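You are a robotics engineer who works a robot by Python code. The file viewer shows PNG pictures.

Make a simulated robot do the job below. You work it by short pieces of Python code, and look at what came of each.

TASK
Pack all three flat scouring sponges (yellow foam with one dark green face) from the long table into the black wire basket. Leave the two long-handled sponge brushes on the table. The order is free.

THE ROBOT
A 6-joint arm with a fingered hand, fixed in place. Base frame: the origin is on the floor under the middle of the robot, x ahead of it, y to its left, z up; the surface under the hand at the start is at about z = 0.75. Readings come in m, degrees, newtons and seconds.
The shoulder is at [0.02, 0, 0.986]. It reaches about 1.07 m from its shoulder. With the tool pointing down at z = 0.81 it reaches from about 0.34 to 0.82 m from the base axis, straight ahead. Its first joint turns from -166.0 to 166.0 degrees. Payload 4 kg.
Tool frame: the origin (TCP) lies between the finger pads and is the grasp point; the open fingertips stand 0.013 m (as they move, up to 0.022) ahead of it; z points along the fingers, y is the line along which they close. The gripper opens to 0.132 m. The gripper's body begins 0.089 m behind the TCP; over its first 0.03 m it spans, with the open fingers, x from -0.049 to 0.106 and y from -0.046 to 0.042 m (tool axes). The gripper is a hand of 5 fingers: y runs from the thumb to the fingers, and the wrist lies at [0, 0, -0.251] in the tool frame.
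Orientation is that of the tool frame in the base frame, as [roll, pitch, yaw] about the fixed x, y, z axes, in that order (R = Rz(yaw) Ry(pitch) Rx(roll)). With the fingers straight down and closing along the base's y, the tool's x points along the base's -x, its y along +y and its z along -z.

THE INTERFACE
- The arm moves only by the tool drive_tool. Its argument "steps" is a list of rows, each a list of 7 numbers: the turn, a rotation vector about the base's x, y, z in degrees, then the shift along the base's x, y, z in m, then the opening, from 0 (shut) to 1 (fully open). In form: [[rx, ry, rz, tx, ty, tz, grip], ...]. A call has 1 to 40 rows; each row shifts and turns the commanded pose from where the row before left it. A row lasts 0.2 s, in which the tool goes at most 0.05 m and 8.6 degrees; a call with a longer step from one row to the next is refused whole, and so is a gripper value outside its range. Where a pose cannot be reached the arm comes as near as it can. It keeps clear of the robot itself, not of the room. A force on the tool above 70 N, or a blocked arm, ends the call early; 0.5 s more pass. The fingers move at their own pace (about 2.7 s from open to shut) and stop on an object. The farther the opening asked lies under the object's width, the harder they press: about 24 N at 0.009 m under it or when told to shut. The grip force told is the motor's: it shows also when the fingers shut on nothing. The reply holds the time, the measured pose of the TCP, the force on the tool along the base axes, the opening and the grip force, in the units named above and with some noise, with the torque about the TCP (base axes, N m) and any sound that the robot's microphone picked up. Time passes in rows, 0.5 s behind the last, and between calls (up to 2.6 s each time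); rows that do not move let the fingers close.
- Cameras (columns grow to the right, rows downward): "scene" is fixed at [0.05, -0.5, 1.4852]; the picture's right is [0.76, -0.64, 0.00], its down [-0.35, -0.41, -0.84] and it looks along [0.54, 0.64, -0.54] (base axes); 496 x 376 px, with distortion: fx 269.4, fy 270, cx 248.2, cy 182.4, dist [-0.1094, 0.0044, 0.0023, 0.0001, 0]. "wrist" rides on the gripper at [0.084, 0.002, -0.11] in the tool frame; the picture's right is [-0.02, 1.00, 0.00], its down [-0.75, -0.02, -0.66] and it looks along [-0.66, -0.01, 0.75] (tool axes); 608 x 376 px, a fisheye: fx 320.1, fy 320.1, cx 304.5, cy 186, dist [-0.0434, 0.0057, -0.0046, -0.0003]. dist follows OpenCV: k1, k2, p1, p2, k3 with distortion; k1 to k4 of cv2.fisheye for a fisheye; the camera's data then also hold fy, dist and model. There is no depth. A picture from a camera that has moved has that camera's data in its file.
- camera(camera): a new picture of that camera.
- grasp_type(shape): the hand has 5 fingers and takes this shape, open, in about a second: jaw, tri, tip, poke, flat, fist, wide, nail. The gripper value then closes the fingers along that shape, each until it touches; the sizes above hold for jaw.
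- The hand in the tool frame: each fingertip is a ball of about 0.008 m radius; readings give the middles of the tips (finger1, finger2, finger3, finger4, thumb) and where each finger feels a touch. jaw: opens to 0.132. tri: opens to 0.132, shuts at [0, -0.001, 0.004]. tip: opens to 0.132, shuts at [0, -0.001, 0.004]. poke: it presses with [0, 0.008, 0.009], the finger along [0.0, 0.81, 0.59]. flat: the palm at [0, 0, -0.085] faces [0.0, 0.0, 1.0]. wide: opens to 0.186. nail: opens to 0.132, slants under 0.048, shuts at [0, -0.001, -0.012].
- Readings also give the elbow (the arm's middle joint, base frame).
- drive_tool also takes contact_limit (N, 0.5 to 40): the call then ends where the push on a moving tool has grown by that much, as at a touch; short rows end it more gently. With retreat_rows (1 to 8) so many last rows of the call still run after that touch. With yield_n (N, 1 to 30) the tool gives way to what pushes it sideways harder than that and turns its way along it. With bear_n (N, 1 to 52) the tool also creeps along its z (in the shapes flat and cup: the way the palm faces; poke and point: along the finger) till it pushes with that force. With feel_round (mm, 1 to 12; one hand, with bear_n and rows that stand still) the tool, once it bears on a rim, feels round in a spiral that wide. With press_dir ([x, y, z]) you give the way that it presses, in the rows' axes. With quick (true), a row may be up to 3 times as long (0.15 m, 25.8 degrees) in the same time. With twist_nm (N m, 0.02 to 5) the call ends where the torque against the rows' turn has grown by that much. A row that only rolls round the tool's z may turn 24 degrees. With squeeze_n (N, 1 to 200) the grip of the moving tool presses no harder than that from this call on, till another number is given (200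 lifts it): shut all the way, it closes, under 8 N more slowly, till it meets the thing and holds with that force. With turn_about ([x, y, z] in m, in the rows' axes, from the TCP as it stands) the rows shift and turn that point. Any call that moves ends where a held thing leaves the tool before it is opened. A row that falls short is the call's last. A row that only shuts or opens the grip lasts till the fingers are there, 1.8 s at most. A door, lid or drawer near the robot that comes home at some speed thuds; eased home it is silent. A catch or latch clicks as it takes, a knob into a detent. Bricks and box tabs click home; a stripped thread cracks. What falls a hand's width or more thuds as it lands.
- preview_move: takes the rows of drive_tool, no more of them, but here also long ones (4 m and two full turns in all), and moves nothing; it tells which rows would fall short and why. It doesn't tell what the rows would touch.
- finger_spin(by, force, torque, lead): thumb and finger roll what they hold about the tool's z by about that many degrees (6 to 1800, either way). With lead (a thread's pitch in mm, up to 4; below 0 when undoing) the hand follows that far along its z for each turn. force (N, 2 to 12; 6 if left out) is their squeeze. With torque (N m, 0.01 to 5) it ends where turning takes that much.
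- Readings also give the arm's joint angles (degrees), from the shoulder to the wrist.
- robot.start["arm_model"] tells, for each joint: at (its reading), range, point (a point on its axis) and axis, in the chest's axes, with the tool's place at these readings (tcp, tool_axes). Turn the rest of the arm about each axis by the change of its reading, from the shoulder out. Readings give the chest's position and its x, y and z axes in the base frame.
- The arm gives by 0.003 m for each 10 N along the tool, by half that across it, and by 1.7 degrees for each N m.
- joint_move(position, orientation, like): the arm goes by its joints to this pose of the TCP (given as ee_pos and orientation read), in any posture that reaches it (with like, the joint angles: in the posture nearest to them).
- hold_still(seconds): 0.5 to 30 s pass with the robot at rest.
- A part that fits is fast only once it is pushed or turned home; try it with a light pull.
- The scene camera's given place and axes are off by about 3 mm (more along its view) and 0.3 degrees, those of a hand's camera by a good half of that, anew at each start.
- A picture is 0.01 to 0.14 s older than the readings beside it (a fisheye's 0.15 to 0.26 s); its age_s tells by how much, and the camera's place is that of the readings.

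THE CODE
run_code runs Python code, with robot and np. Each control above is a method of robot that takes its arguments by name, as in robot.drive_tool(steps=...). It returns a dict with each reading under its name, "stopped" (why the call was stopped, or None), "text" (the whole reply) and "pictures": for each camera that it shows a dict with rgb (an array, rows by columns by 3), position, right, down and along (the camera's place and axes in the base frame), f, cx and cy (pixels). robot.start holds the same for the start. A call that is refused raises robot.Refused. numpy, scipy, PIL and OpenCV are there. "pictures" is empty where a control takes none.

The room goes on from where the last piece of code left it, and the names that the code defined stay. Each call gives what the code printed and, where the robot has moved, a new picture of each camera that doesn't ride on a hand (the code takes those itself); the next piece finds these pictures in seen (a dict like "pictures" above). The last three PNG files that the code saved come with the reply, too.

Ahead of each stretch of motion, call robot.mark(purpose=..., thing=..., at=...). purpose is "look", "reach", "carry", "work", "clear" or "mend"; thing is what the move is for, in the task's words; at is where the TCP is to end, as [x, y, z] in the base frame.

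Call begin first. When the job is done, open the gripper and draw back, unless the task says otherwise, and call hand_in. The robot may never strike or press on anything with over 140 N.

Request:
begin()

```text
The code runs in /workdir/runs/start0.
time_s: 0.0
ee_pos: [0.374, 0.4673, 1.1077]
orientation: [-179.9, -0.1, -180.0]
wrist_force: [-0.4, 0.5, -0.3]
wrist_torque: [0.0, 0.04, 0.01]
grip_width: 0.1319
finger_force: 0.1
shape: jaw
fingertips: [[0.0349, 0.0737, 0.005], [0.0119, 0.0743, 0.005], [-0.011, 0.0735, 0.0049], [-0.0352, 0.0738, 0.0051], [0.0002, -0.0764, 0.0028]]
joint angles: [-52.8, 24.9, 0.0, 75.1, -0.1, 80.0, -37.2]
elbow: [0.1588, 0.1813, 1.3811]
chest position: [0.0003, 0.0001, 0.9859]
chest axes: [[1.0, 0.0, 0.0], [0.0, 1.0, 0.0], [0.0, 0.0, 1.0]]
at 0 s; pictures: scene
```

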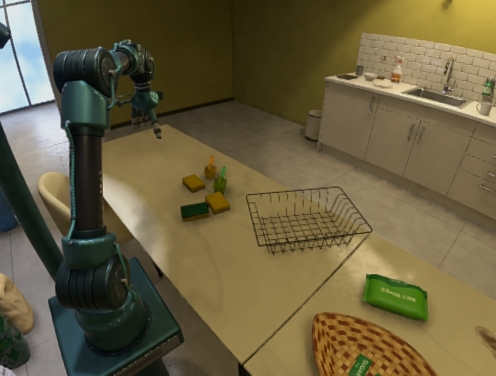

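```python
import numpy as np, cv2
from PIL import Image
print(robot.start.keys())
for k,v in robot.start.items():
    if k not in('pictures','text'): print(k,v)
s=robot.camera(camera='scene'); w=robot.camera(camera='wrist')
S=s['pictures']['scene']; W=w['pictures']['wrist']
for p in (S,W): print({k:v for k,v in p.items() if k!='rgb'})
Image.fromarray(S['rgb']).crop((160,130,390,280)).resize((1380,900),Image.BICUBIC).save('a.png')
Image.fromarray(W['rgb']).resize((1216,752),Image.BICUBIC).save('b.png')
```

```text
dict_keys(['stopped', 'text', 'time_s', 'ee_pos', 'orientation', 'wrist_force', 'wrist_torque', 'grip_width', 'finger_force', 'shape', 'fingertips', 'joint angles', 'elbow', 'chest position', 'chest axes', 'pictures', 'arm_model'])
stopped None
time_s 0.0
ee_pos [0.374, 0.4673, 1.1077]
orientation [-179.9, -0.1, -180.0]
wrist_force [-0.4, 0.5, -0.3]
wrist_torque [0.0, 0.04, 0.01]
grip_width 0.1319
finger_force 0.1
shape jaw
fingertips [[0.0349, 0.0737, 0.005], [0.0119, 0.0743, 0.005], [-0.011, 0.0735, 0.0049], [-0.0352, 0.0738, 0.0051], [0.0002, -0.0764, 0.0028]]
joint angles [-52.8, 24.9, 0.0, 75.1, -0.1, 80.0, -37.2]
elbow [0.1588, 0.1813, 1.3811]
chest position [0.0003, 0.0001, 0.9859]
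chest axes [[1.0, 0.0, 0.0], [0.0, 1.0, 0.0], [0.0, 0.0, 1.0]]
arm_model {'at': [-52.8, 24.93, 0.0, 75.06, -0.05, 80.04, -37.15], 'range': [[-164.0, 164.0], [-84.0, 118.0], [0.0, 0.0], [2.0, 147.0], [-84.0, 84.0], [-115.0, 115.0], [-172.0, 172.0]], 'point': [[0.02, 0.0, -0.1761], [0.02, 0.0, 0.0], [0.0548, 0.0458, 0.1237], [0.158, 0.1818, 0.3953], [0.3249, 0.4017, 0.3877], [0.3749, 0.4677, 0.3731], [0.3749, 0.4677, 0.3031]], 'axis': [[0.0, 0.0, -1.0], [-0.7965, 0.6046, 0.0], [0.0, 0.0, 0.0], [-0.7965, 0.6046, 0.0], [-0.1049, -0.1382, -0.9848], [-0.7971, 0.6039, 0.0002], [-0.0004, -0.0003, -1.0]], 'slides': [False, False, False, False, False, False, False], 'tcp': [0.3748, 0.4676, 0.1217], 'tool_axes': [[-1.0, -0.0001, 0.0004], [-0.0001, 1.0, -0.0003], [-0.0004, -0.0003, -1.0]]}
{'position': array([ 0.05  , -0.5   ,  1.4852]), 'right': array([ 0.7648, -0.6443,  0.    ]), 'down': array([-0.3484, -0.4136, -0.8412]), 'along': array([ 0.5419,  0.6433, -0.5408]), 'f': 269.4, 'cx': 248.2, 'cy': 182.4, 'fy': 270.0, 'dist': array([-1.094e-01,  4.400e-03,  2.300e-03,  1.000e-04,  0.000e+00]), 'model': 'radial', 'age_s': 0.098}
{'position': array([0.2909, 0.47  , 1.2181]), 'right': array([ 1.900e-02,  9.998e-01, -1.000e-04]), 'down': array([ 0.7526, -0.0143,  0.6582]), 'along': array([ 0.6581, -0.0127, -0.7528]), 'f': 320.1, 'cx': 304.5, 'cy': 186.0, 'fy': 320.1, 'dist': array([-0.0434,  0.0057, -0.0046, -0.0003]), 'model': 'fisheye', 'age_s': 0.235}
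at 0 s; pictures: a.png, b.png
```

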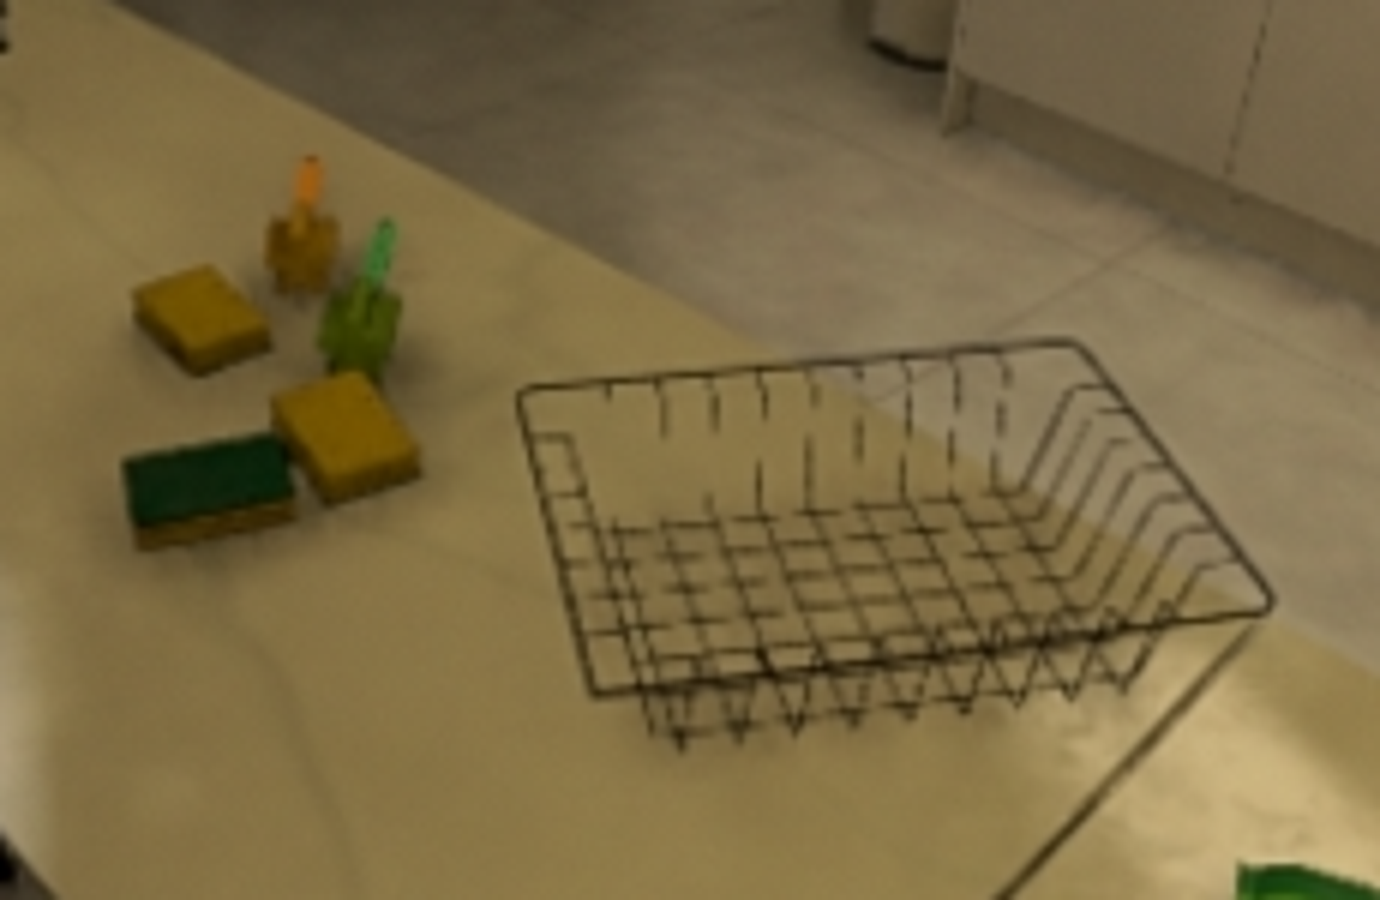

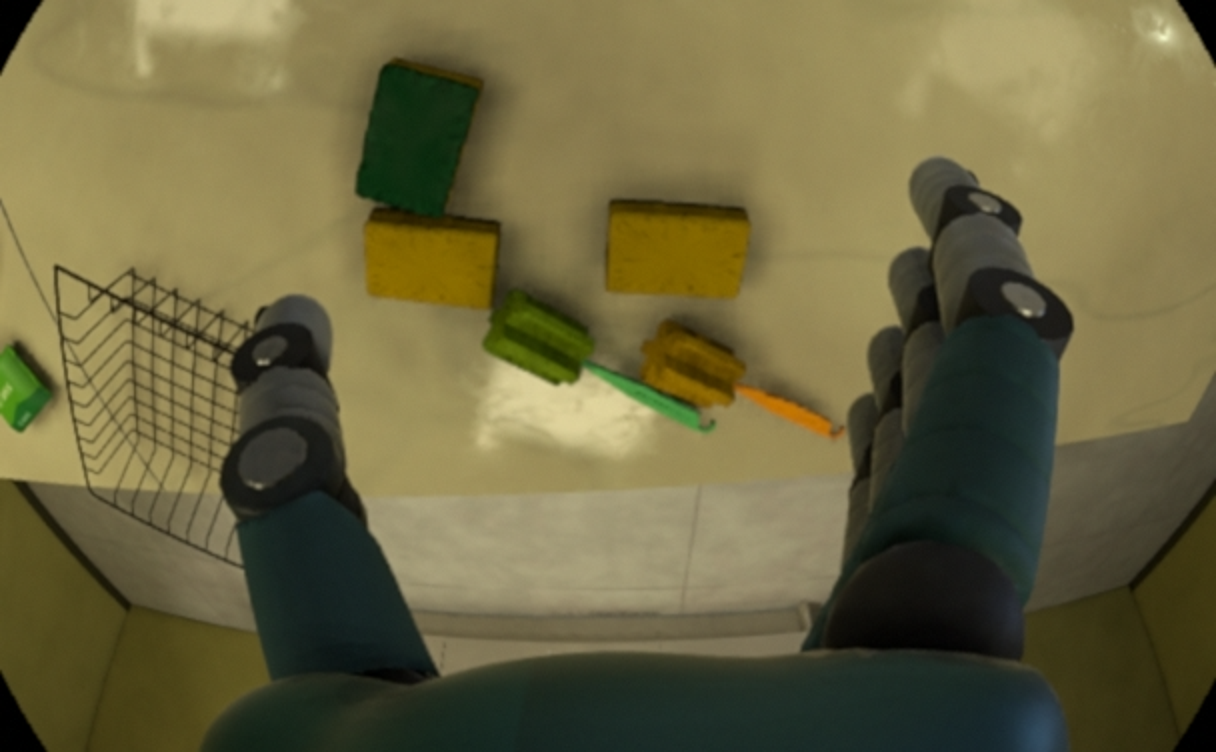

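```python
def grab(cam,n=5):
    ps=[robot.camera(camera=cam)['pictures'][cam] for i in range(n)]
    p=dict(ps[-1]); p['rgb']=np.mean([q['rgb'].astype(float) for q in ps],0).astype(np.uint8); return p
def ray(p,uv):
    K=np.array([[p['f'],0,p['cx']],[0,p['fy'],p['cy']],[0,0,1.]]); uv=np.array(uv,float).reshape(-1,1,2)
    n=(cv2.fisheye.undistortPoints(uv,K,np.array(p['dist'],float)) if p['model']=='fisheye' else cv2.undistortPoints(uv,K,np.array(p['dist'],float))).reshape(-1,2)
    d=n[:,:1]*p['right']+n[:,1:]*p['down']+p['along']; return d/np.linalg.norm(d,axis=1,keepdims=True)
def onz(p,uv,z):
    d=ray(p,uv); return p['position']+d*((z-p['position'][2])/d[:,2:])
def proj(p,P):
    P=np.array(P,float).reshape(-1,3)-p['position']; C=np.stack([P@p['right'],P@p['down'],P@p['along']],1)
    K=np.array([[p['f'],0,p['cx']],[0,p['fy'],p['cy']],[0,0,1.]])
    if p['model']=='fisheye': return cv2.fisheye.projectPoints(C.reshape(-1,1,3),np.zeros(3),np.zeros(3),K,np.array(p['dist'],float))[0].reshape(-1,2)
    return cv2.projectPoints(C,np.zeros(3),np.zeros(3),K,np.array(p['dist'],float))[0].reshape(-1,2)
def tri(obs):
    A=np.zeros((3,3));b=np.zeros(3)
    for p,uv in obs:
        d=ray(p,uv)[0];M=np.eye(3)-np.outer(d,d);A+=M;b+=M@p['position']
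    X=np.linalg.solve(A,b)
    return X,[float(np.linalg.norm(np.cross(X-p['position'],ray(p,uv)[0]))) for p,uv in obs]
def crop(p,box,k,name,gain=1.0,pts=None):
    im=Image.fromarray(np.clip(p['rgb']*gain,0,255).astype(np.uint8)).crop(box); im=im.resize((im.width*k,im.height*k),Image.BICUBIC)
    if pts is not None:
        a=np.array(im)
        for q in proj(p,pts): cv2.circle(a,(int((q[0]-box[0]+.5)*k),int((q[1]-box[1]+.5)*k)),3,(255,0,0),-1)
        im=Image.fromarray(a)
    im.save(name)
def un(box,k,uv): return (np.array(uv,float))/k-.5+np.array(box[:2])
S0=grab('scene');W0=grab('wrist')
bs=(170,145,250,230);bw=(160,20,440,230)
crop(S0,bs,12,'a.png',1.5);crop(W0,bw,5,'b.png',1.3);crop(W0,(0,110,150,300),6,'c.png',1.3)
```

```text
at 0 s; pictures: a.png, b.png, c.png
```

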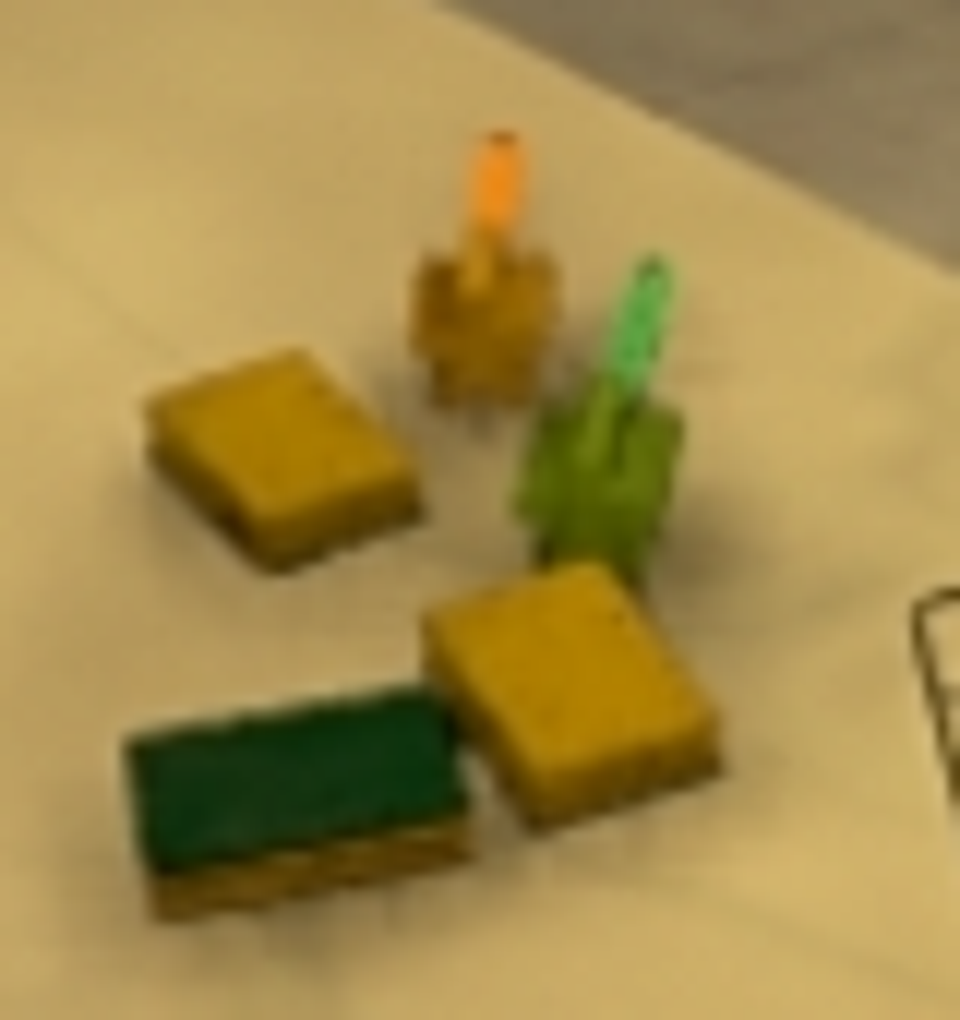

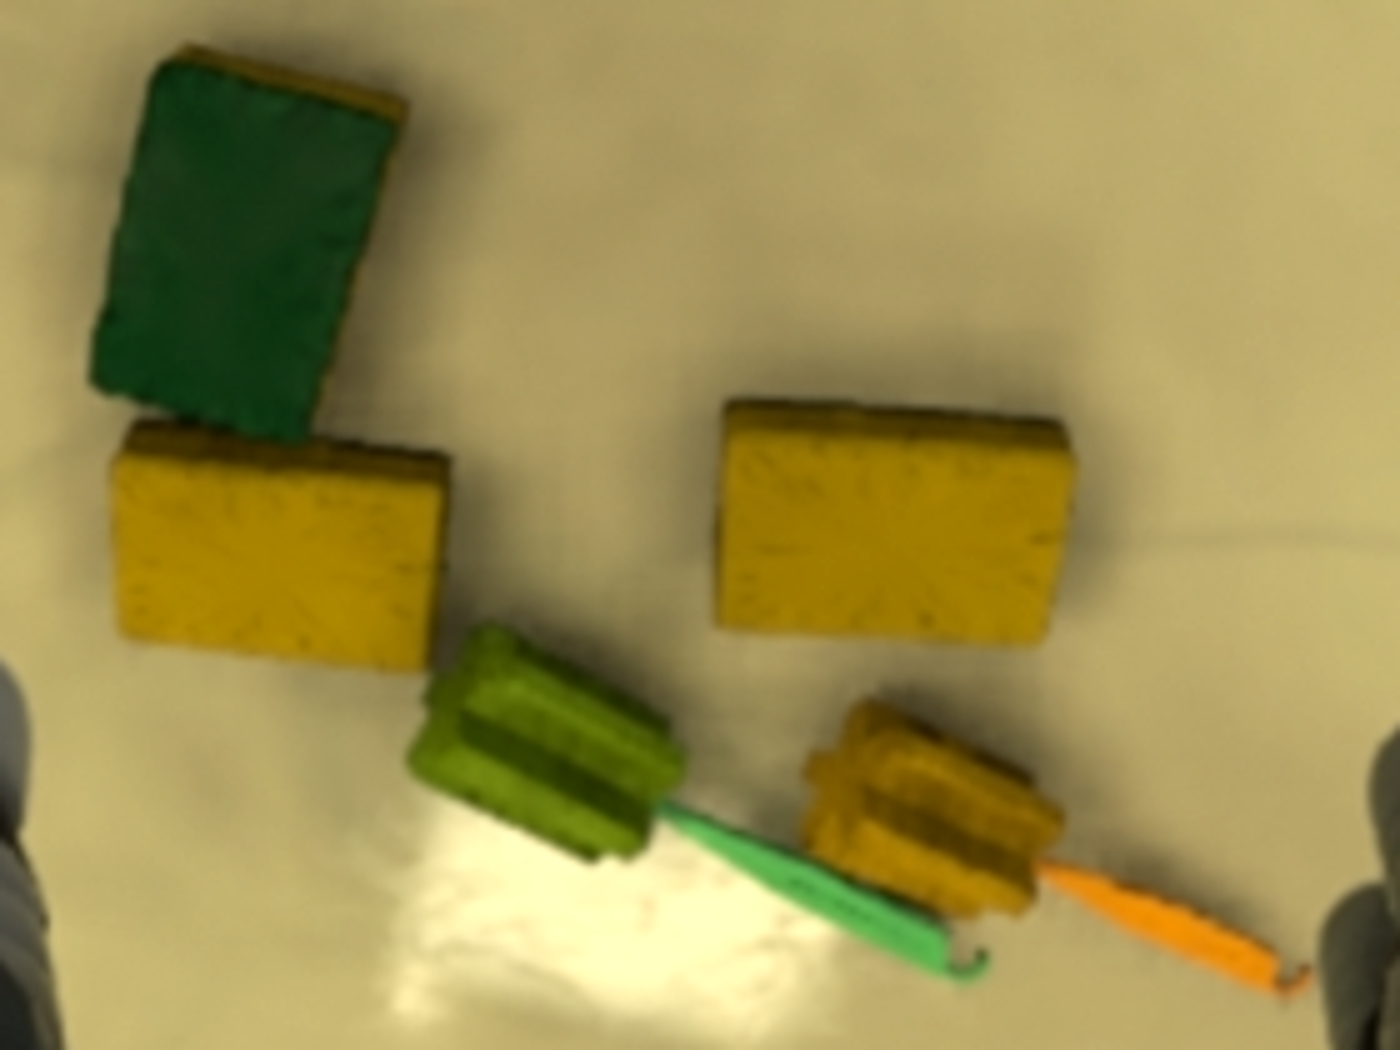

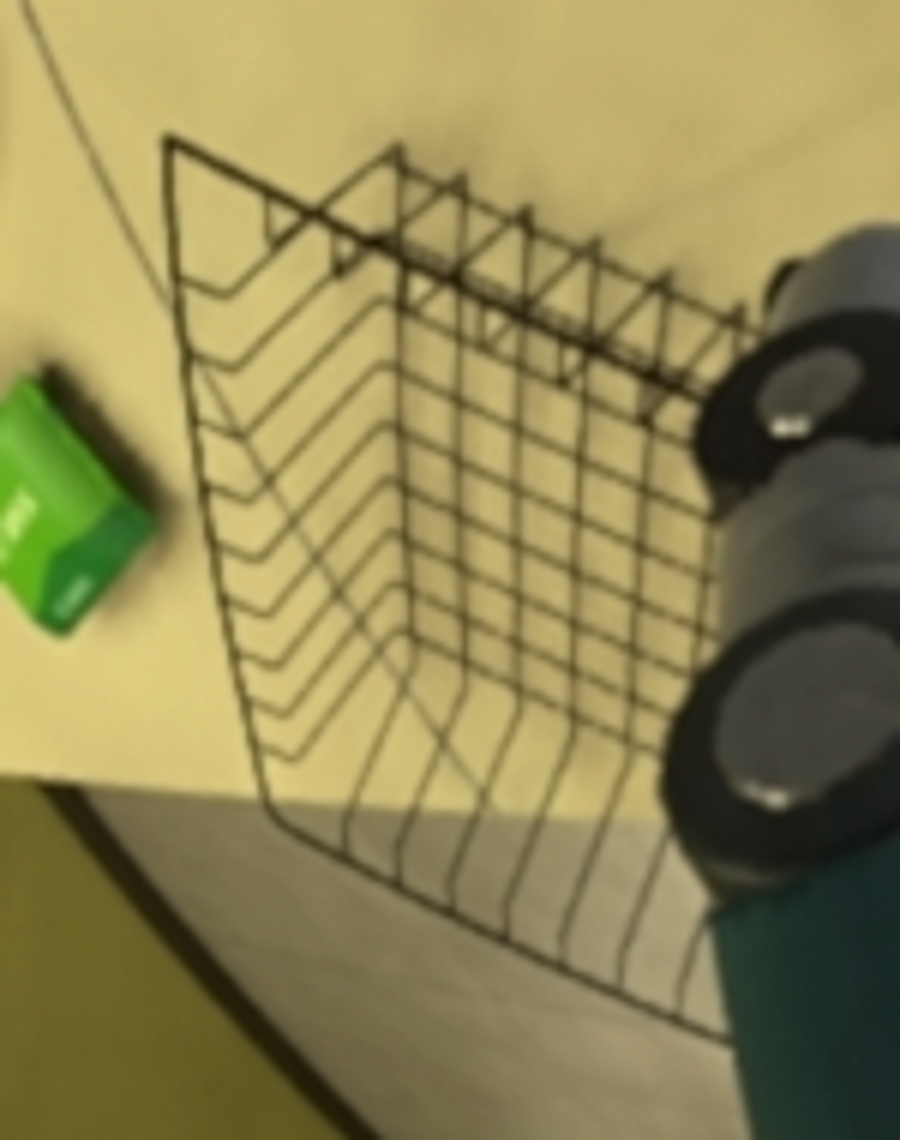

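```python
np.set_printoptions(precision=4,suppress=True)
D={'A':([(726,435),(1076,455),(1045,645),(715,630)],[(260,520),(142,405),(297,347),(418,470)]),
'B':([(113,460),(443,488),(428,675),(120,638)],[(535,778),(422,612),(592,555),(718,718)]),
'G':([(155,68),(393,128),(305,442),(88,382)],[(148,858),(123,738),(435,682),(468,800)])}
for k,(w_,s_) in D.items():
    print(k)
    for a,b in zip(w_,s_): print(tri([(W0,un(bw,5,a)),(S0,un(bs,12,b))]))
print('bottom',tri([(W0,un(bw,5,(728,400))),(S0,un(bs,12,(272,578)))]),tri([(W0,un(bw,5,(135,420))),(S0,un(bs,12,(535,832)))]),tri([(W0,un(bw,5,(185,42))),(S0,un(bs,12,(155,922)))]))
b0=(160,130);bc=(0,110)
print('rim',tri([(W0,un(bc,6,(168,135))),(S0,un(b0,6,(592,695)))]),tri([(W0,un(bc,6,(272,818))),(S0,un(b0,6,(1278,605)))]))
print('floor',tri([(W0,un(bc,6,(400,165))),(S0,un(b0,6,(680,733)))]),tri([(W0,un(bc,6,(412,640))),(S0,un(b0,6,(1118,675)))]))
print('brush',tri([(W0,un(bw,5,(985,965))),(S0,un(bs,12,(655,260)))]),tri([(W0,un(bw,5,(1305,980))),(S0,un(bs,12,(503,135)))]))
for k,(w_,s_) in D.items():
    P=onz(W0,un(bw,5,w_),0.78);print(k,P,P.mean(0),np.linalg.norm(P-np.roll(P,1,0),axis=1))
```

```text
A
(array([0.5129, 0.4658, 0.7865]), [0.0027944507269157697, 0.002794450726915872])
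(array([0.5194, 0.5736, 0.7856]), [0.0023514936898272236, 0.00235149368982698])
(array([0.5913, 0.5704, 0.7863]), [0.0028415127474845413, 0.002841512747484509])
(array([0.5839, 0.461 , 0.7836]), [0.0008726662305759297, 0.000872666230575847])
B
(array([0.5103, 0.2689, 0.7822]), [0.0008198343006033037, 0.0008198343006032198])
(array([0.5305, 0.3769, 0.7829]), [0.0030306631123167794, 0.0030306631123167747])
(array([0.5999, 0.3639, 0.7853]), [0.002258574598740205, 0.0022585745987403123])
(array([0.5795, 0.255 , 0.7824]), [0.000872004141429014, 0.00087200414142905])
G
(array([0.3812, 0.3093, 0.7892]), [0.0008870628769250342, 0.000887062876924976])
(array([0.4075, 0.3759, 0.7876]), [0.0004169569644589774, 0.00041695696445903023])
(array([0.5102, 0.3353, 0.7844]), [0.002599115571873471, 0.002599115571873378])
(array([0.4811, 0.2681, 0.7868]), [0.0022221926406895544, 0.002222192640689413])
bottom (array([0.5148, 0.4663, 0.7579]), [0.002855649524513076, 0.002855649524513235]) (array([0.5082, 0.2693, 0.7585]), [0.0012074453673871451, 0.001207445367386942]) (array([0.3799, 0.3097, 0.7616]), [0.0007527365150806388, 0.0007527365150805452])
rim (array([ 0.4721, -0.0485,  0.8476]), [0.0002555067896129407, 0.00025550678961295224]) (array([ 0.8211, -0.2592,  0.8485]), [0.0005539692672710209, 0.0005539692672710081])
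floor (array([ 0.5491, -0.0421,  0.7569]), [0.0023112320155224686, 0.0023112320155224838]) (array([ 0.7923, -0.189 ,  0.7579]), [0.0009894830232419917, 0.0009894830232422755])
brush (array([0.775, 0.57 , 0.759]), [0.005190300722957161, 0.005190300722957479]) (array([0.7895, 0.7172, 0.7605]), [0.005371701257947428, 0.005371701257947499])
A [[0.5131 0.466  0.78  ]
 [0.5197 0.575  0.78  ]
 [0.5923 0.5717 0.78  ]
 [0.5853 0.461  0.78  ]] [0.5526 0.5184 0.78  ] [0.0724 0.1092 0.0726 0.1109]
B [[0.5105 0.2682 0.78  ]
 [0.5287 0.3769 0.78  ]
 [0.6009 0.363  0.78  ]
 [0.5801 0.254  0.78  ]] [0.555  0.3155 0.78  ] [0.0711 0.1102 0.0735 0.1109]
G [[0.3822 0.3061 0.78  ]
 [0.4091 0.3743 0.78  ]
 [0.5095 0.3346 0.78  ]
 [0.4817 0.2656 0.78  ]] [0.4456 0.3202 0.78  ] [0.1074 0.0733 0.1079 0.0743]
at 0 s; pictures: none, as the robot has not moved
```

```python
rim=onz(S0,un(b0,6,[(592,697),(1280,605),(1075,340),(515,390)]),0.848);print(rim,rim.mean(0),np.linalg.norm(rim-np.roll(rim,1,0),axis=1))
fl=onz(S0,un(b0,6,[(680,733),(1118,675),(995,493),(615,528),(652,733),(1025,490)]),0.757);print(fl)
C=rim.mean(0); u=(rim[1]-rim[0]+rim[2]-rim[3]);u/=np.linalg.norm(u);v=np.array([-u[1],u[0],0]);print(u,np.degrees(np.arctan2(u[1],u[0])))
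print(np.stack([(fl-C)@u,(fl-C)@v],1))
wf=onz(W0,un(bc,6,[(400,165),(412,640),(398,148),(412,670),(380,300),(385,478),(230,295),(262,560)]),0.757);print(np.stack([(wf-C)@u,(wf-C)@v],1))
for z in (0.765,0.78,0.80):
    print(z,onz(W0,un(bw,5,[(485,622),(425,695),(408,765),(685,765),(595,862),(868,698),(805,770),(1062,820)]),z)[:,:2].round(3).tolist())
crop(S0,(235,175,385,265),9,'a.png',1.5,pts=[C*[1,1,0]+[0,0,.757]+a*u+b*v for a in(-.14,0,.14) for b in (-.1,0,.1)])
```

```text
[[ 0.4712 -0.0498  0.848 ]
 [ 0.8235 -0.2596  0.848 ]
 [ 0.9694 -0.0173  0.848 ]
 [ 0.6207  0.1957  0.848 ]] [ 0.7212 -0.0328  0.848 ] [0.2875 0.4101 0.2828 0.4086]
[[ 0.5518 -0.0416  0.757 ]
 [ 0.7946 -0.1883  0.757 ]
 [ 0.8844 -0.026   0.757 ]
 [ 0.65    0.1231  0.757 ]
 [ 0.5391 -0.0307  0.757 ]
 [ 0.9039 -0.0383  0.757 ]]
[ 0.8563 -0.5165 -0.    ] -31.099299430617023
[[-0.1405 -0.095 ]
 [ 0.1432 -0.0953]
 [ 0.1363  0.0901]
 [-0.1415  0.0967]
 [-0.157  -0.0923]
 [ 0.1593  0.0897]]
[[-0.1457 -0.0969]
 [ 0.1413 -0.0976]
 [-0.153  -0.0982]
 [ 0.1667 -0.0994]
 [-0.0733 -0.1062]
 [ 0.0316 -0.1067]
 [-0.0317 -0.1942]
 [ 0.1418 -0.1932]]
0.765 [[0.59, 0.382], [0.62, 0.357], [0.652, 0.346], [0.654, 0.448], [0.701, 0.412], [0.625, 0.514], [0.657, 0.492], [0.683, 0.59]]
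0.78 [[0.58, 0.385], [0.609, 0.361], [0.64, 0.35], [0.642, 0.449], [0.687, 0.414], [0.614, 0.512], [0.645, 0.491], [0.67, 0.586]]
0.8 [[0.567, 0.389], [0.595, 0.366], [0.624, 0.356], [0.626, 0.45], [0.669, 0.417], [0.599, 0.511], [0.629, 0.49], [0.653, 0.581]]
at 0 s; pictures: a.png
```

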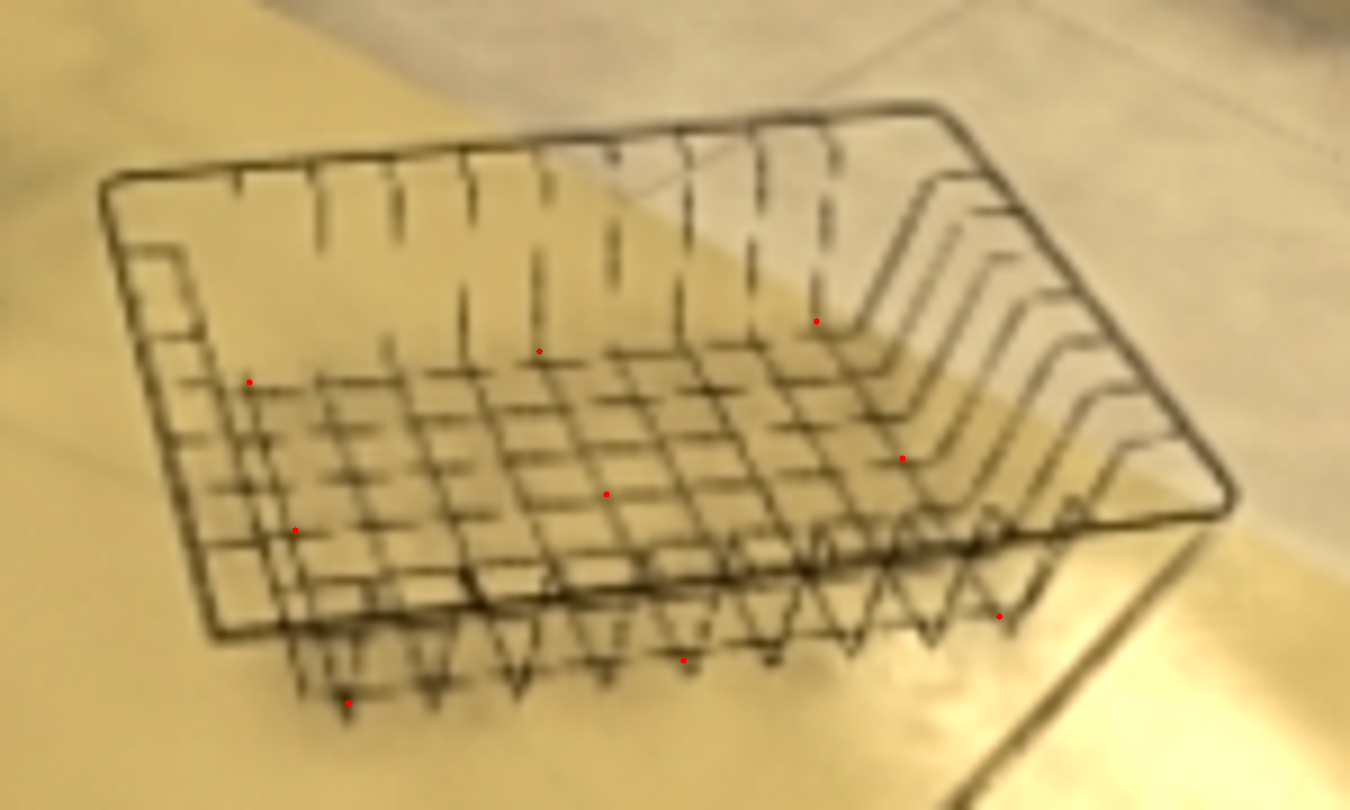

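```python
from scipy.spatial.transform import Rotation as Ro
from scipy.interpolate import BSpline
last=robot.camera(camera='wrist') 
state=dict(pos=np.array(robot.start['ee_pos']),R=Ro.from_euler('xyz',robot.start['orientation'],degrees=True),g=1.0)
def Rz(rot): return Ro.from_euler('z',rot,degrees=True)*Ro.from_matrix(np.diag([-1.,1,-1]))
def plan(pts,rot,g=None,vmax=0.045,win=(0,1),gwin=(0,0.8),p0=None,R0=None,nmin=3):
    p0=state['pos'] if p0 is None else np.array(p0); R0=state['R'] if R0 is None else R0
    P=np.array([p0]+[np.array(p,float) for p in pts]); k=min(2,len(P)-1)
    t=np.r_[[0]*k,np.linspace(0,1,len(P)-k+1),[1]*k]; c=BSpline(t,P,k)(np.linspace(0,1,600))
    s=np.r_[0,np.cumsum(np.linalg.norm(np.diff(c,axis=0),axis=1))]
    rv=(Rz(rot)*R0.inv()).as_rotvec(degrees=True); g0=state['g']; g=g0 if g is None else g
    for n in range(nmin,41):
        i=np.arange(n); w=np.minimum(1,np.minimum((i+.7)/2.5,(n-i-.4)/3)); f=np.r_[0,np.cumsum(w)]/w.sum()
        Q=np.stack([np.interp(f*s[-1],s,c[:,j]) for j in range(3)],1)
        fr=np.clip((f-win[0])/(win[1]-win[0]),0,1); fg=np.clip((f-gwin[0])/(gwin[1]-gwin[0]),0,1)
        dR=np.diff(fr)[:,None]*rv; dP=np.diff(Q,axis=0)
        if np.linalg.norm(dP,axis=1).max()<=vmax and np.linalg.norm(dR,axis=1).max()<=8.2: break
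    return np.c_[dR,dP,g0+(g-g0)*fg[1:]].tolist(),Q
def run(rows,**kw):
    global last
    r=robot.drive_tool(steps=rows,**kw); last=r
    state.update(pos=np.array(r['ee_pos']),R=Ro.from_euler('xyz',r['orientation'],degrees=True),g=rows[-1][6])
    print(r['text']); return r
gG=np.array([0.4456,0.3202])-0.005*np.array([0.93,-0.37])
rows,Q=plan([[gG[0],gG[1],0.97],[gG[0],gG[1],0.86]],-21.7,g=0.74)
print(len(rows),robot.preview_move(steps=rows)['text'])
robot.mark(purpose='reach',thing='scouring sponge (green face up)',at=[gG[0],gG[1],0.78])
run(rows)
W1=grab('wrist',3)
cG=onz(W0,un(bw,5,D['G'][0]),0.784);cB=onz(W0,un(bw,5,D['B'][0]),0.784);cA=onz(W0,un(bw,5,D['A'][0]),0.784)
crop(W1,(0,0,608,376),2,'a.png',1.3,pts=np.r_[cG,cB,cA])
```

```text
10 every row is in reach
fingertips at the last pose, as now bent (base frame): [[0.437, 0.404, 0.855], [0.458, 0.396, 0.855], [0.48, 0.387, 0.855], [0.502, 0.378, 0.855], [0.414, 0.252, 0.856]]
time_s: 2.5
ee_pos: [0.4412, 0.3223, 0.8581]
orientation: [179.9, -0.1, 158.4]
wrist_force: [0.2, -1.5, 0.4]
wrist_torque: [0.03, -0.02, -0.02]
grip_width: 0.0978
finger_force: 0.1
shape: jaw
fingertips: [[0.0353, 0.0566, 0.0052], [0.012, 0.0559, 0.0044], [-0.0121, 0.0574, 0.0048], [-0.0343, 0.057, 0.0055], [0.0003, -0.0595, 0.0025]]
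joint angles: [-37.3, 30.8, 0.0, 108.8, -0.2, 40.3, -31.0]
elbow: [0.2312, 0.1622, 1.3557]
joints allow a turn about the tool's z of: [200.0, -140.0]
chest position: [0.0003, 0.0001, 0.9859]
chest axes: [[1.0, 0.0, 0.0], [0.0, 1.0, 0.0], [0.0, 0.0, 1.0]]
at 3 s; pictures: scene, a.png
```

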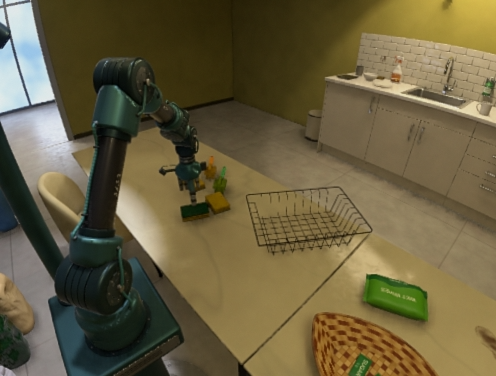

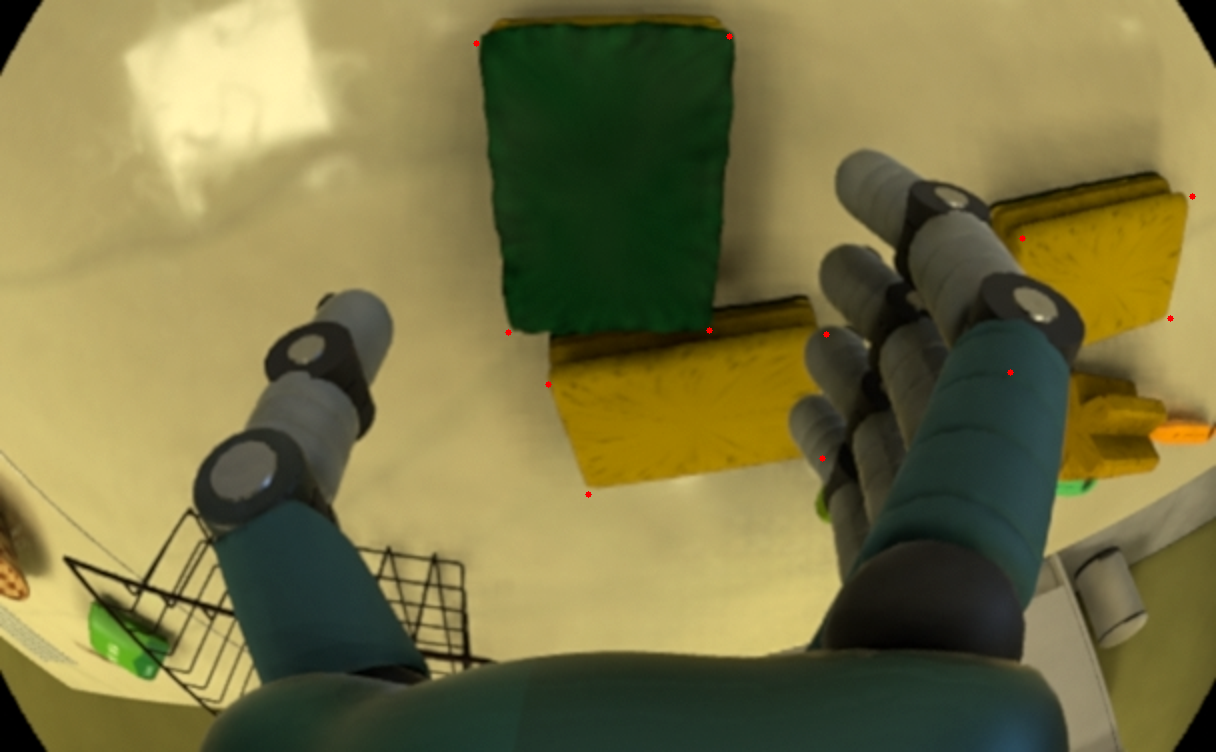

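```python
f=(0,0)
for a,b in [((155,68),(479,32)),((393,128),(735,30)),((305,442),(712,332)),((88,382),(510,333)),((113,460),(550,372)),((120,638),(588,488)),((1076,455),(1188,194)),((448,455),(808,295)),((1060,420),(1158,172))]:
    print(tri([(W0,un(bw,5,a)),(W1,un(f,2,b))]))
P=onz(W1,un(f,2,[(479,32),(735,30),(712,332),(510,333)]),0.782);print(P,P.mean(0))
```

```text
(array([0.3771, 0.3149, 0.804 ]), [0.00018134472039782807, 0.00018134472039772637])
(array([0.4055, 0.3767, 0.7912]), [0.0006080518884646476, 0.0006080518884644201])
(array([0.5058, 0.3368, 0.7874]), [9.605966344733933e-05, 9.605966344707615e-05])
(array([0.4792, 0.2685, 0.7856]), [0.00023009740700829685, 0.0002300974070082543])
(array([0.5172, 0.2633, 0.7658]), [0.001570368167259252, 0.0015703681672591331])
(array([0.5831, 0.2524, 0.7753]), [0.0005847191881683586, 0.0005847191881684828])
(array([0.5193, 0.5751, 0.7799]), [0.00043510812038929225, 0.0004351081203894449])
(array([0.527 , 0.3762, 0.7583]), [0.0012987880162401715, 0.0012987880162403697])
(array([0.5193, 0.574 , 0.7565]), [0.00011605150534604868, 0.00011605150534606525])
[[0.3787 0.3093 0.782 ]
 [0.407  0.3777 0.782 ]
 [0.5101 0.3361 0.782 ]
 [0.4814 0.267  0.782 ]] [0.4443 0.3226 0.782 ]
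at 3 s; pictures: none, as the robot has not moved
```

```python
tg=[0.4405,0.3235,0.774]
rows,Q=plan([tg],-21.9,vmax=0.03)
run(rows)
r=run([[0,0,0,0,0,0,0.4]],squeeze_n=9)
crop(grab('wrist',2),(0,0,608,376),2,'a.png',1.3)
```

```text
time_s: 4.1
ee_pos: [0.4411, 0.3227, 0.7746]
orientation: [180.0, 0.3, 157.8]
wrist_force: [-0.2, 0.0, 0.5]
wrist_torque: [0.04, 0.01, 0.0]
grip_width: 0.0977
finger_force: 0.0
shape: jaw
fingertips: [[0.0357, 0.057, 0.0055], [0.0122, 0.0556, 0.0048], [-0.0121, 0.0574, 0.0048], [-0.0343, 0.057, 0.0055], [0.0003, -0.0595, 0.0025]]
joint angles: [-37.7, 38.5, 0.0, 111.2, 0.3, 30.1, -30.4]
elbow: [0.2694, 0.1937, 1.3176]
joints allow a turn about the tool's z of: [200.0, -140.0]
chest position: [0.0003, 0.0001, 0.9859]
chest axes: [[1.0, 0.0, 0.0], [0.0, 1.0, 0.0], [0.0, 0.0, 1.0]]
time_s: 5.5
ee_pos: [0.4411, 0.3227, 0.7748]
orientation: [180.0, 0.3, 157.8]
wrist_force: [0.9, 0.0, 1.0]
mean force: [0.05, 0.12, 0.33]
wrist_torque: [-0.02, 0.03, 0.01]
grip_width: 0.0616
finger_force: 8.2
shape: jaw
fingertips: [[0.0353, 0.0365, 0.0067], [0.0111, 0.0362, 0.006], [-0.012, 0.0366, 0.0058], [-0.0355, 0.0375, 0.0049], [-0.0001, -0.0435, 0.0032]]
joint angles: [-37.7, 38.5, 0.0, 111.2, 0.3, 30.1, -30.4]
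elbow: [0.2694, 0.1937, 1.3176]
joints allow a turn about the tool's z of: [200.0, -140.0]
chest position: [0.0003, 0.0001, 0.9859]
chest axes: [[1.0, 0.0, 0.0], [0.0, 1.0, 0.0], [0.0, 0.0, 1.0]]
at 5 s; pictures: scene, a.png
```

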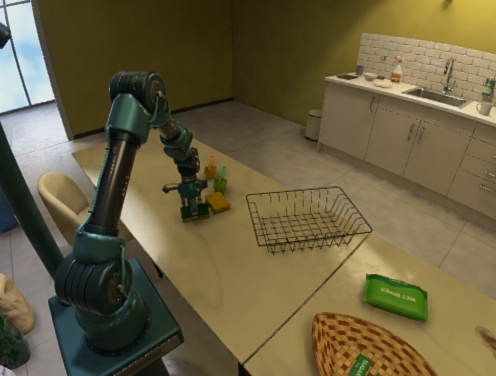

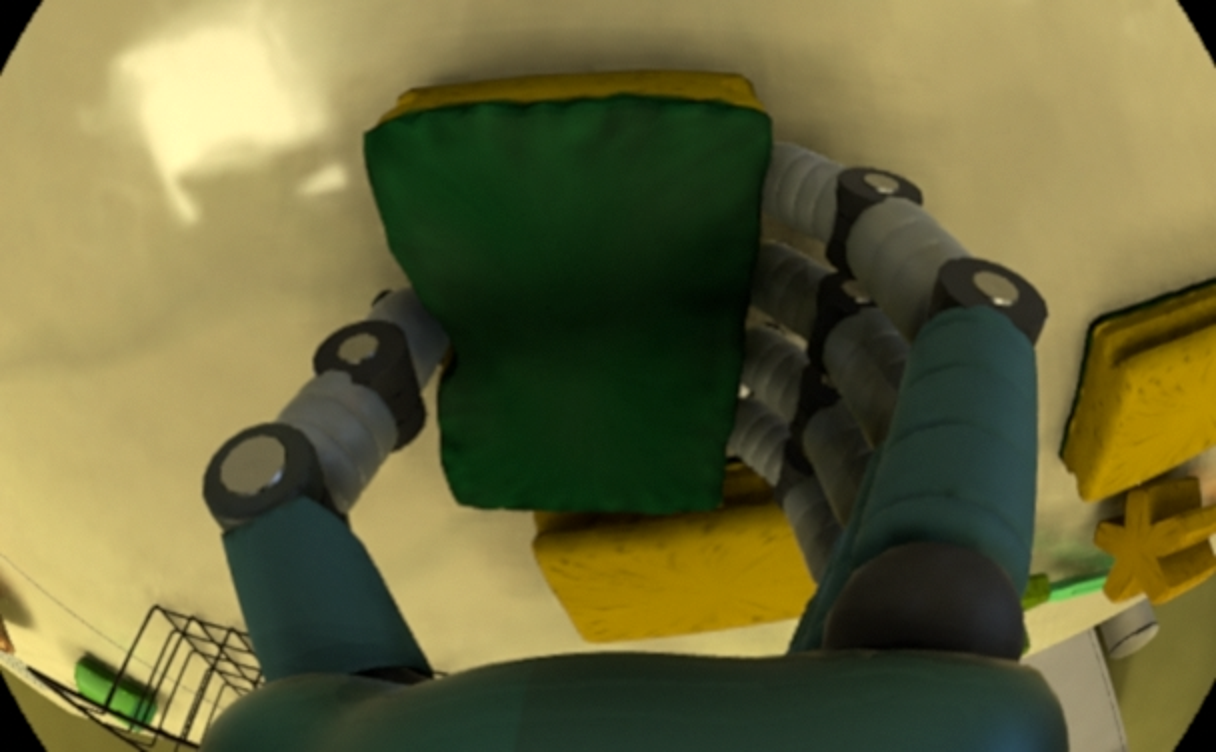

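```python
def bk(a,b,z): q=C+a*u+b*v; return [float(q[0]),float(q[1]),z]
p=state['pos']
rows,Q=plan([[p[0],p[1],0.94],bk(-.083,0.0,0.97),bk(-.083,0.0,0.87)],58.9,win=(0.1,0.88))
print(len(rows),np.c_[(Q-C)@u,(Q-C)@v,Q[:,2]].round(3),robot.preview_move(steps=rows)['text'])
robot.mark(purpose='carry',thing='scouring sponge (green face up)',at=bk(-.083,0,0.78))
run(rows)
W2=grab('wrist',3)
grid=[bk(a,b,.757) for a in np.linspace(-.142,.142,9) for b in (-.096,.096)]
crop(W2,(0,0,608,376),2,'a.png',1.3,pts=np.r_[grid,rim])
```

```text
16 [[-0.423  0.16   0.775]
 [-0.423  0.16   0.786]
 [-0.421  0.159  0.812]
 [-0.412  0.154  0.85 ]
 [-0.396  0.147  0.884]
 [-0.371  0.135  0.912]
 [-0.341  0.121  0.932]
 [-0.308  0.106  0.945]
 [-0.274  0.089  0.953]
 [-0.239  0.073  0.956]
 [-0.203  0.056  0.957]
 [-0.168  0.04   0.954]
 [-0.134  0.024  0.945]
 [-0.104  0.01   0.926]
 [-0.087  0.002  0.898]
 [-0.083  0.     0.878]
 [-0.083  0.     0.87 ]] every row is in reach
fingertips at the last pose, as now bent (base frame): [[0.601, -0.001, 0.865], [0.613, 0.019, 0.865], [0.625, 0.04, 0.866], [0.636, 0.06, 0.866], [0.688, -0.012, 0.868]]
time_s: 9.2
ee_pos: [0.6492, 0.0109, 0.8711]
orientation: [179.8, 0.0, -120.6]
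wrist_force: [-0.3, -0.1, 0.0]
wrist_torque: [0.02, 0.0, 0.02]
grip_width: 0.0527
finger_force: 1.4
shape: jaw
fingertips: [[0.0356, 0.0299, 0.0063], [0.0116, 0.0289, 0.0056], [-0.0111, 0.0308, 0.0049], [-0.035, 0.03, 0.0051], [0.0003, -0.0404, 0.0026]]
joint angles: [-1.0, 39.9, 0.0, 87.7, -0.1, 52.6, -148.3]
elbow: [0.3421, 0.0067, 1.308]
joints allow a turn about the tool's z of: [320.0, -20.0]
chest position: [0.0003, 0.0001, 0.9859]
chest axes: [[1.0, 0.0, 0.0], [0.0, 1.0, 0.0], [0.0, 0.0, 1.0]]
at 9 s; pictures: scene, a.png
```

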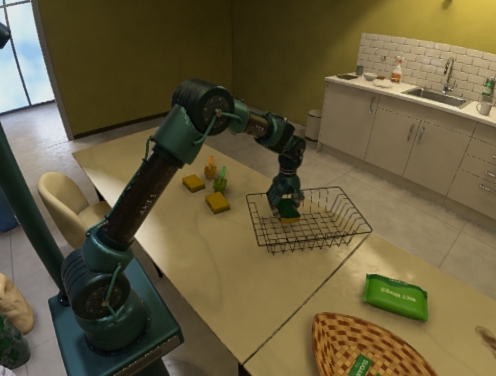

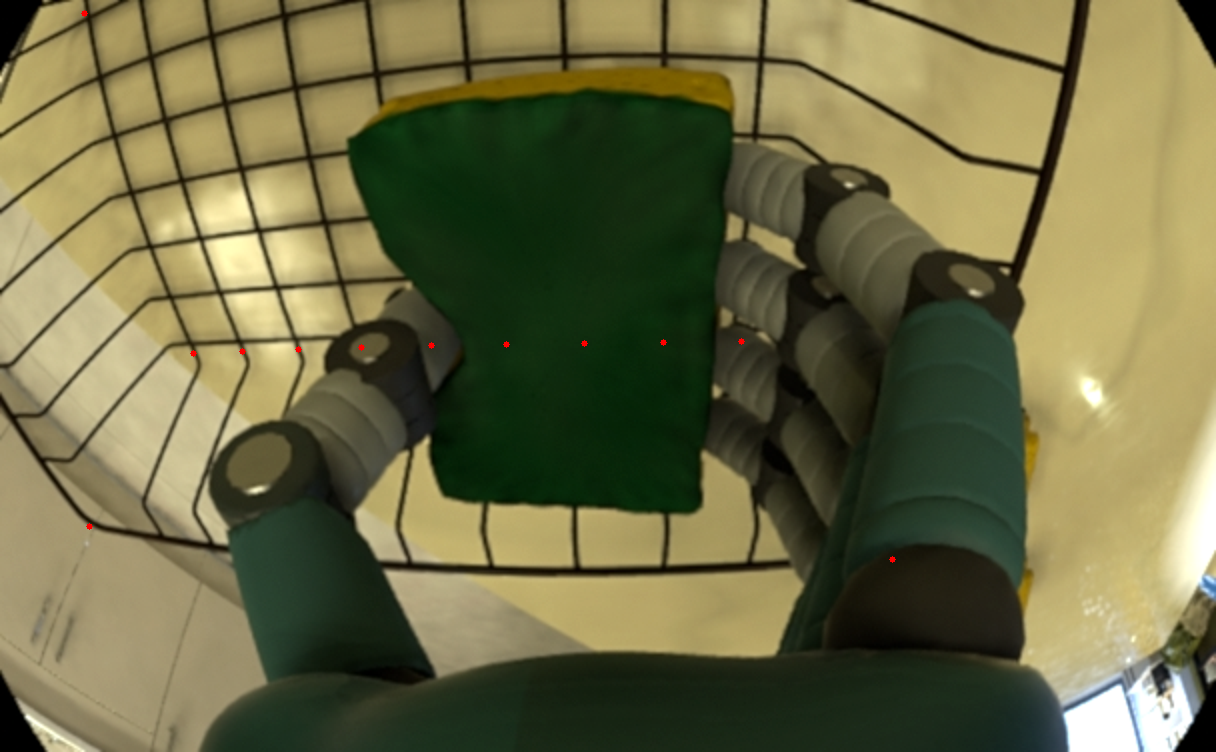

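```python
rows,Q=plan([bk(-.088,0.0,0.780)],58.9,vmax=0.03)
r=run(rows)
if r['stopped'] is None and abs(r['wrist_force'][2])<8:
    robot.mark(purpose='clear',thing='scouring sponge (green face up)',at=bk(-.088,0,0.78))
    r=run([[0,0,0,0,0,0,0.71]])
W3=grab('wrist',3)
crop(W3,(0,0,608,376),2,'a.png',1.3)
```

```text
time_s: 10.9
ee_pos: [0.6462, 0.0118, 0.7793]
orientation: [-179.5, -0.1, -121.1]
wrist_force: [-0.1, 0.5, 3.9]
wrist_torque: [-0.03, -0.03, 0.01]
grip_width: 0.0532
finger_force: 2.0
shape: jaw
fingertips: [[0.0356, 0.0299, 0.0063], [0.0116, 0.0289, 0.0056], [-0.0111, 0.0308, 0.0049], [-0.0348, 0.0307, 0.004], [-0.0004, -0.0426, 0.0032]]
joint angles: [-1.3, 46.3, 0.0, 92.0, 0.4, 41.4, -147.8]
elbow: [0.3759, 0.0098, 1.2688]
joints allow a turn about the tool's z of: [320.0, -20.0]
chest position: [0.0003, 0.0001, 0.9859]
chest axes: [[1.0, 0.0, 0.0], [0.0, 1.0, 0.0], [0.0, 0.0, 1.0]]
time_s: 12.2
ee_pos: [0.6459, 0.0128, 0.7781]
orientation: [-179.7, -0.1, -121.2]
wrist_force: [0.4, -0.2, -0.9]
mean force: [-0.28, -0.13, 0.92]
wrist_torque: [-0.01, 0.02, -0.02]
grip_width: 0.0926
finger_force: 0.0
shape: jaw
fingertips: [[0.0351, 0.0551, 0.0054], [0.0118, 0.0547, 0.0051], [-0.0121, 0.0557, 0.0049], [-0.0342, 0.0548, 0.0053], [0.0, -0.0568, 0.0028]]
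joint angles: [-1.3, 46.4, 0.0, 91.9, 0.4, 41.5, -147.8]
elbow: [0.3759, 0.0098, 1.2688]
joints allow a turn about the tool's z of: [320.0, -20.0]
chest position: [0.0003, 0.0001, 0.9859]
chest axes: [[1.0, 0.0, 0.0], [0.0, 1.0, 0.0], [0.0, 0.0, 1.0]]
at 12 s; pictures: scene, a.png
```

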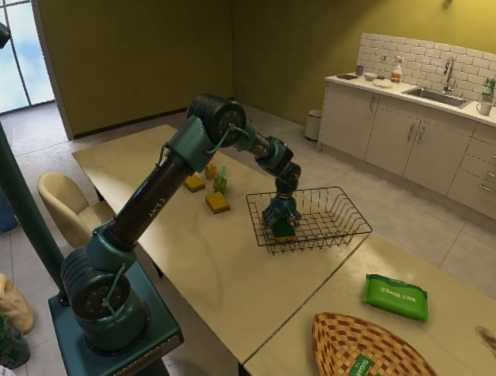

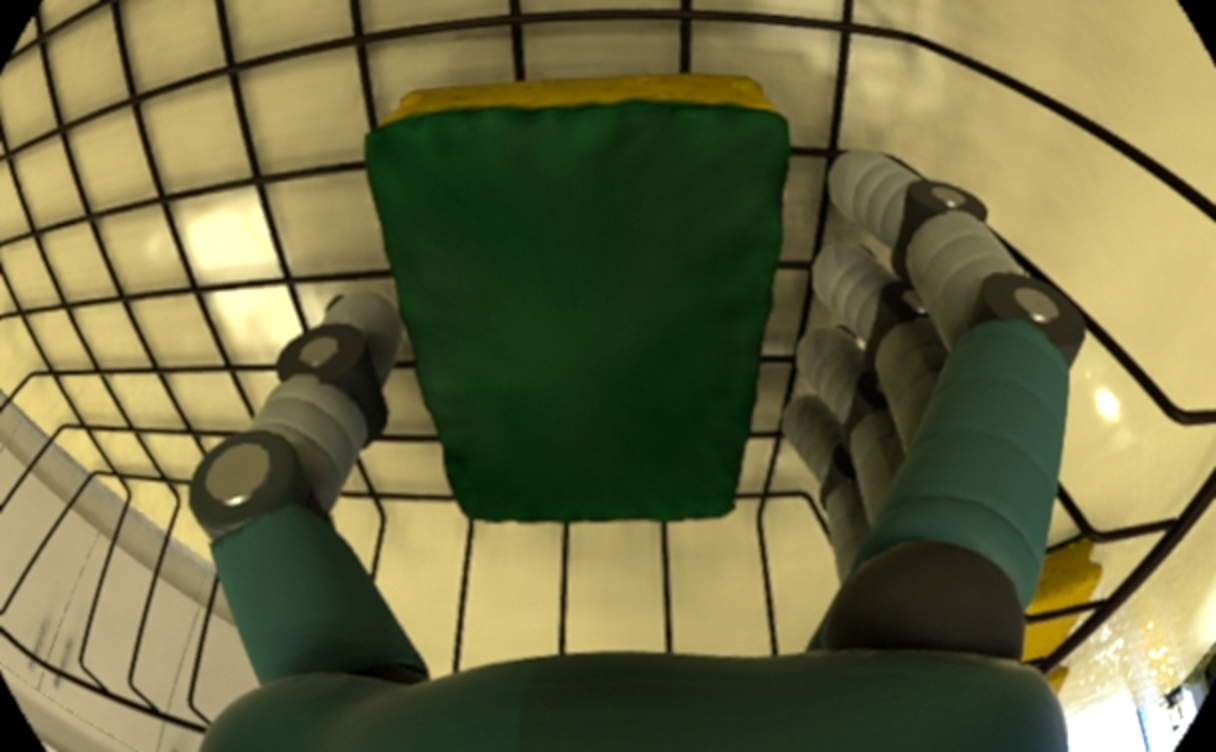

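```python
PG=onz(W3,un(f,2,[(365,132),(790,118),(735,515),(460,518)]),0.789);print(np.c_[(PG-C)@u,(PG-C)@v])
gB=np.array([0.555,0.3145]);p=state['pos']
rows,Q=plan([[p[0],p[1],0.87],[p[0],p[1],0.95],[gB[0],gB[1],0.95],[gB[0],gB[1],0.86]],79.7,g=0.74,win=(0.25,0.85),gwin=(0.3,0.8))
print(len(rows),np.c_[(Q-C)@u,(Q-C)@v,Q[:,2]].round(3),robot.preview_move(steps=rows)['text'])
robot.mark(purpose='reach',thing='second scouring sponge',at=[gB[0],gB[1],0.774])
run(rows)
W4=grab('wrist',3)
crop(W4,(0,0,608,376),2,'a.png',1.3,pts=np.r_[cB,cA])
```

```text
[[-0.0474 -0.0525]
 [-0.119  -0.0524]
 [-0.1202  0.0537]
 [-0.0459  0.0545]]
14 [[-0.088  0.     0.778]
 [-0.088  0.     0.79 ]
 [-0.088  0.     0.82 ]
 [-0.088  0.     0.864]
 [-0.088  0.     0.908]
 [-0.109  0.019  0.937]
 [-0.141  0.048  0.946]
 [-0.174  0.078  0.949]
 [-0.206  0.107  0.95 ]
 [-0.239  0.136  0.948]
 [-0.271  0.165  0.94 ]
 [-0.3    0.192  0.921]
 [-0.317  0.208  0.891]
 [-0.321  0.211  0.869]
 [-0.322  0.212  0.86 ]] every row is in reach
fingertips at the last pose, as now bent (base frame): [[0.495, 0.29, 0.857], [0.5, 0.313, 0.857], [0.504, 0.336, 0.857], [0.508, 0.359, 0.857], [0.612, 0.304, 0.858]]
time_s: 15.4
ee_pos: [0.5575, 0.3151, 0.8604]
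orientation: [179.8, -0.2, -100.6]
wrist_force: [-0.5, -0.3, 0.1]
wrist_torque: [0.01, -0.03, 0.02]
grip_width: 0.0963
finger_force: 0.0
shape: jaw
fingertips: [[0.0349, 0.0561, 0.0046], [0.0125, 0.056, 0.0059], [-0.0125, 0.0555, 0.0051], [-0.0354, 0.0559, 0.0049], [0.0001, -0.0583, 0.0032]]
joint angles: [-30.4, 40.0, 0.0, 89.6, -0.1, 50.8, -139.0]
elbow: [0.2986, 0.1636, 1.3077]
joints allow a turn about the tool's z of: [310.0, -30.0]
chest position: [0.0003, 0.0001, 0.9859]
chest axes: [[1.0, 0.0001, 0.0], [-0.0001, 1.0, 0.0], [0.0, 0.0, 1.0]]
at 15 s; pictures: scene, a.png
```

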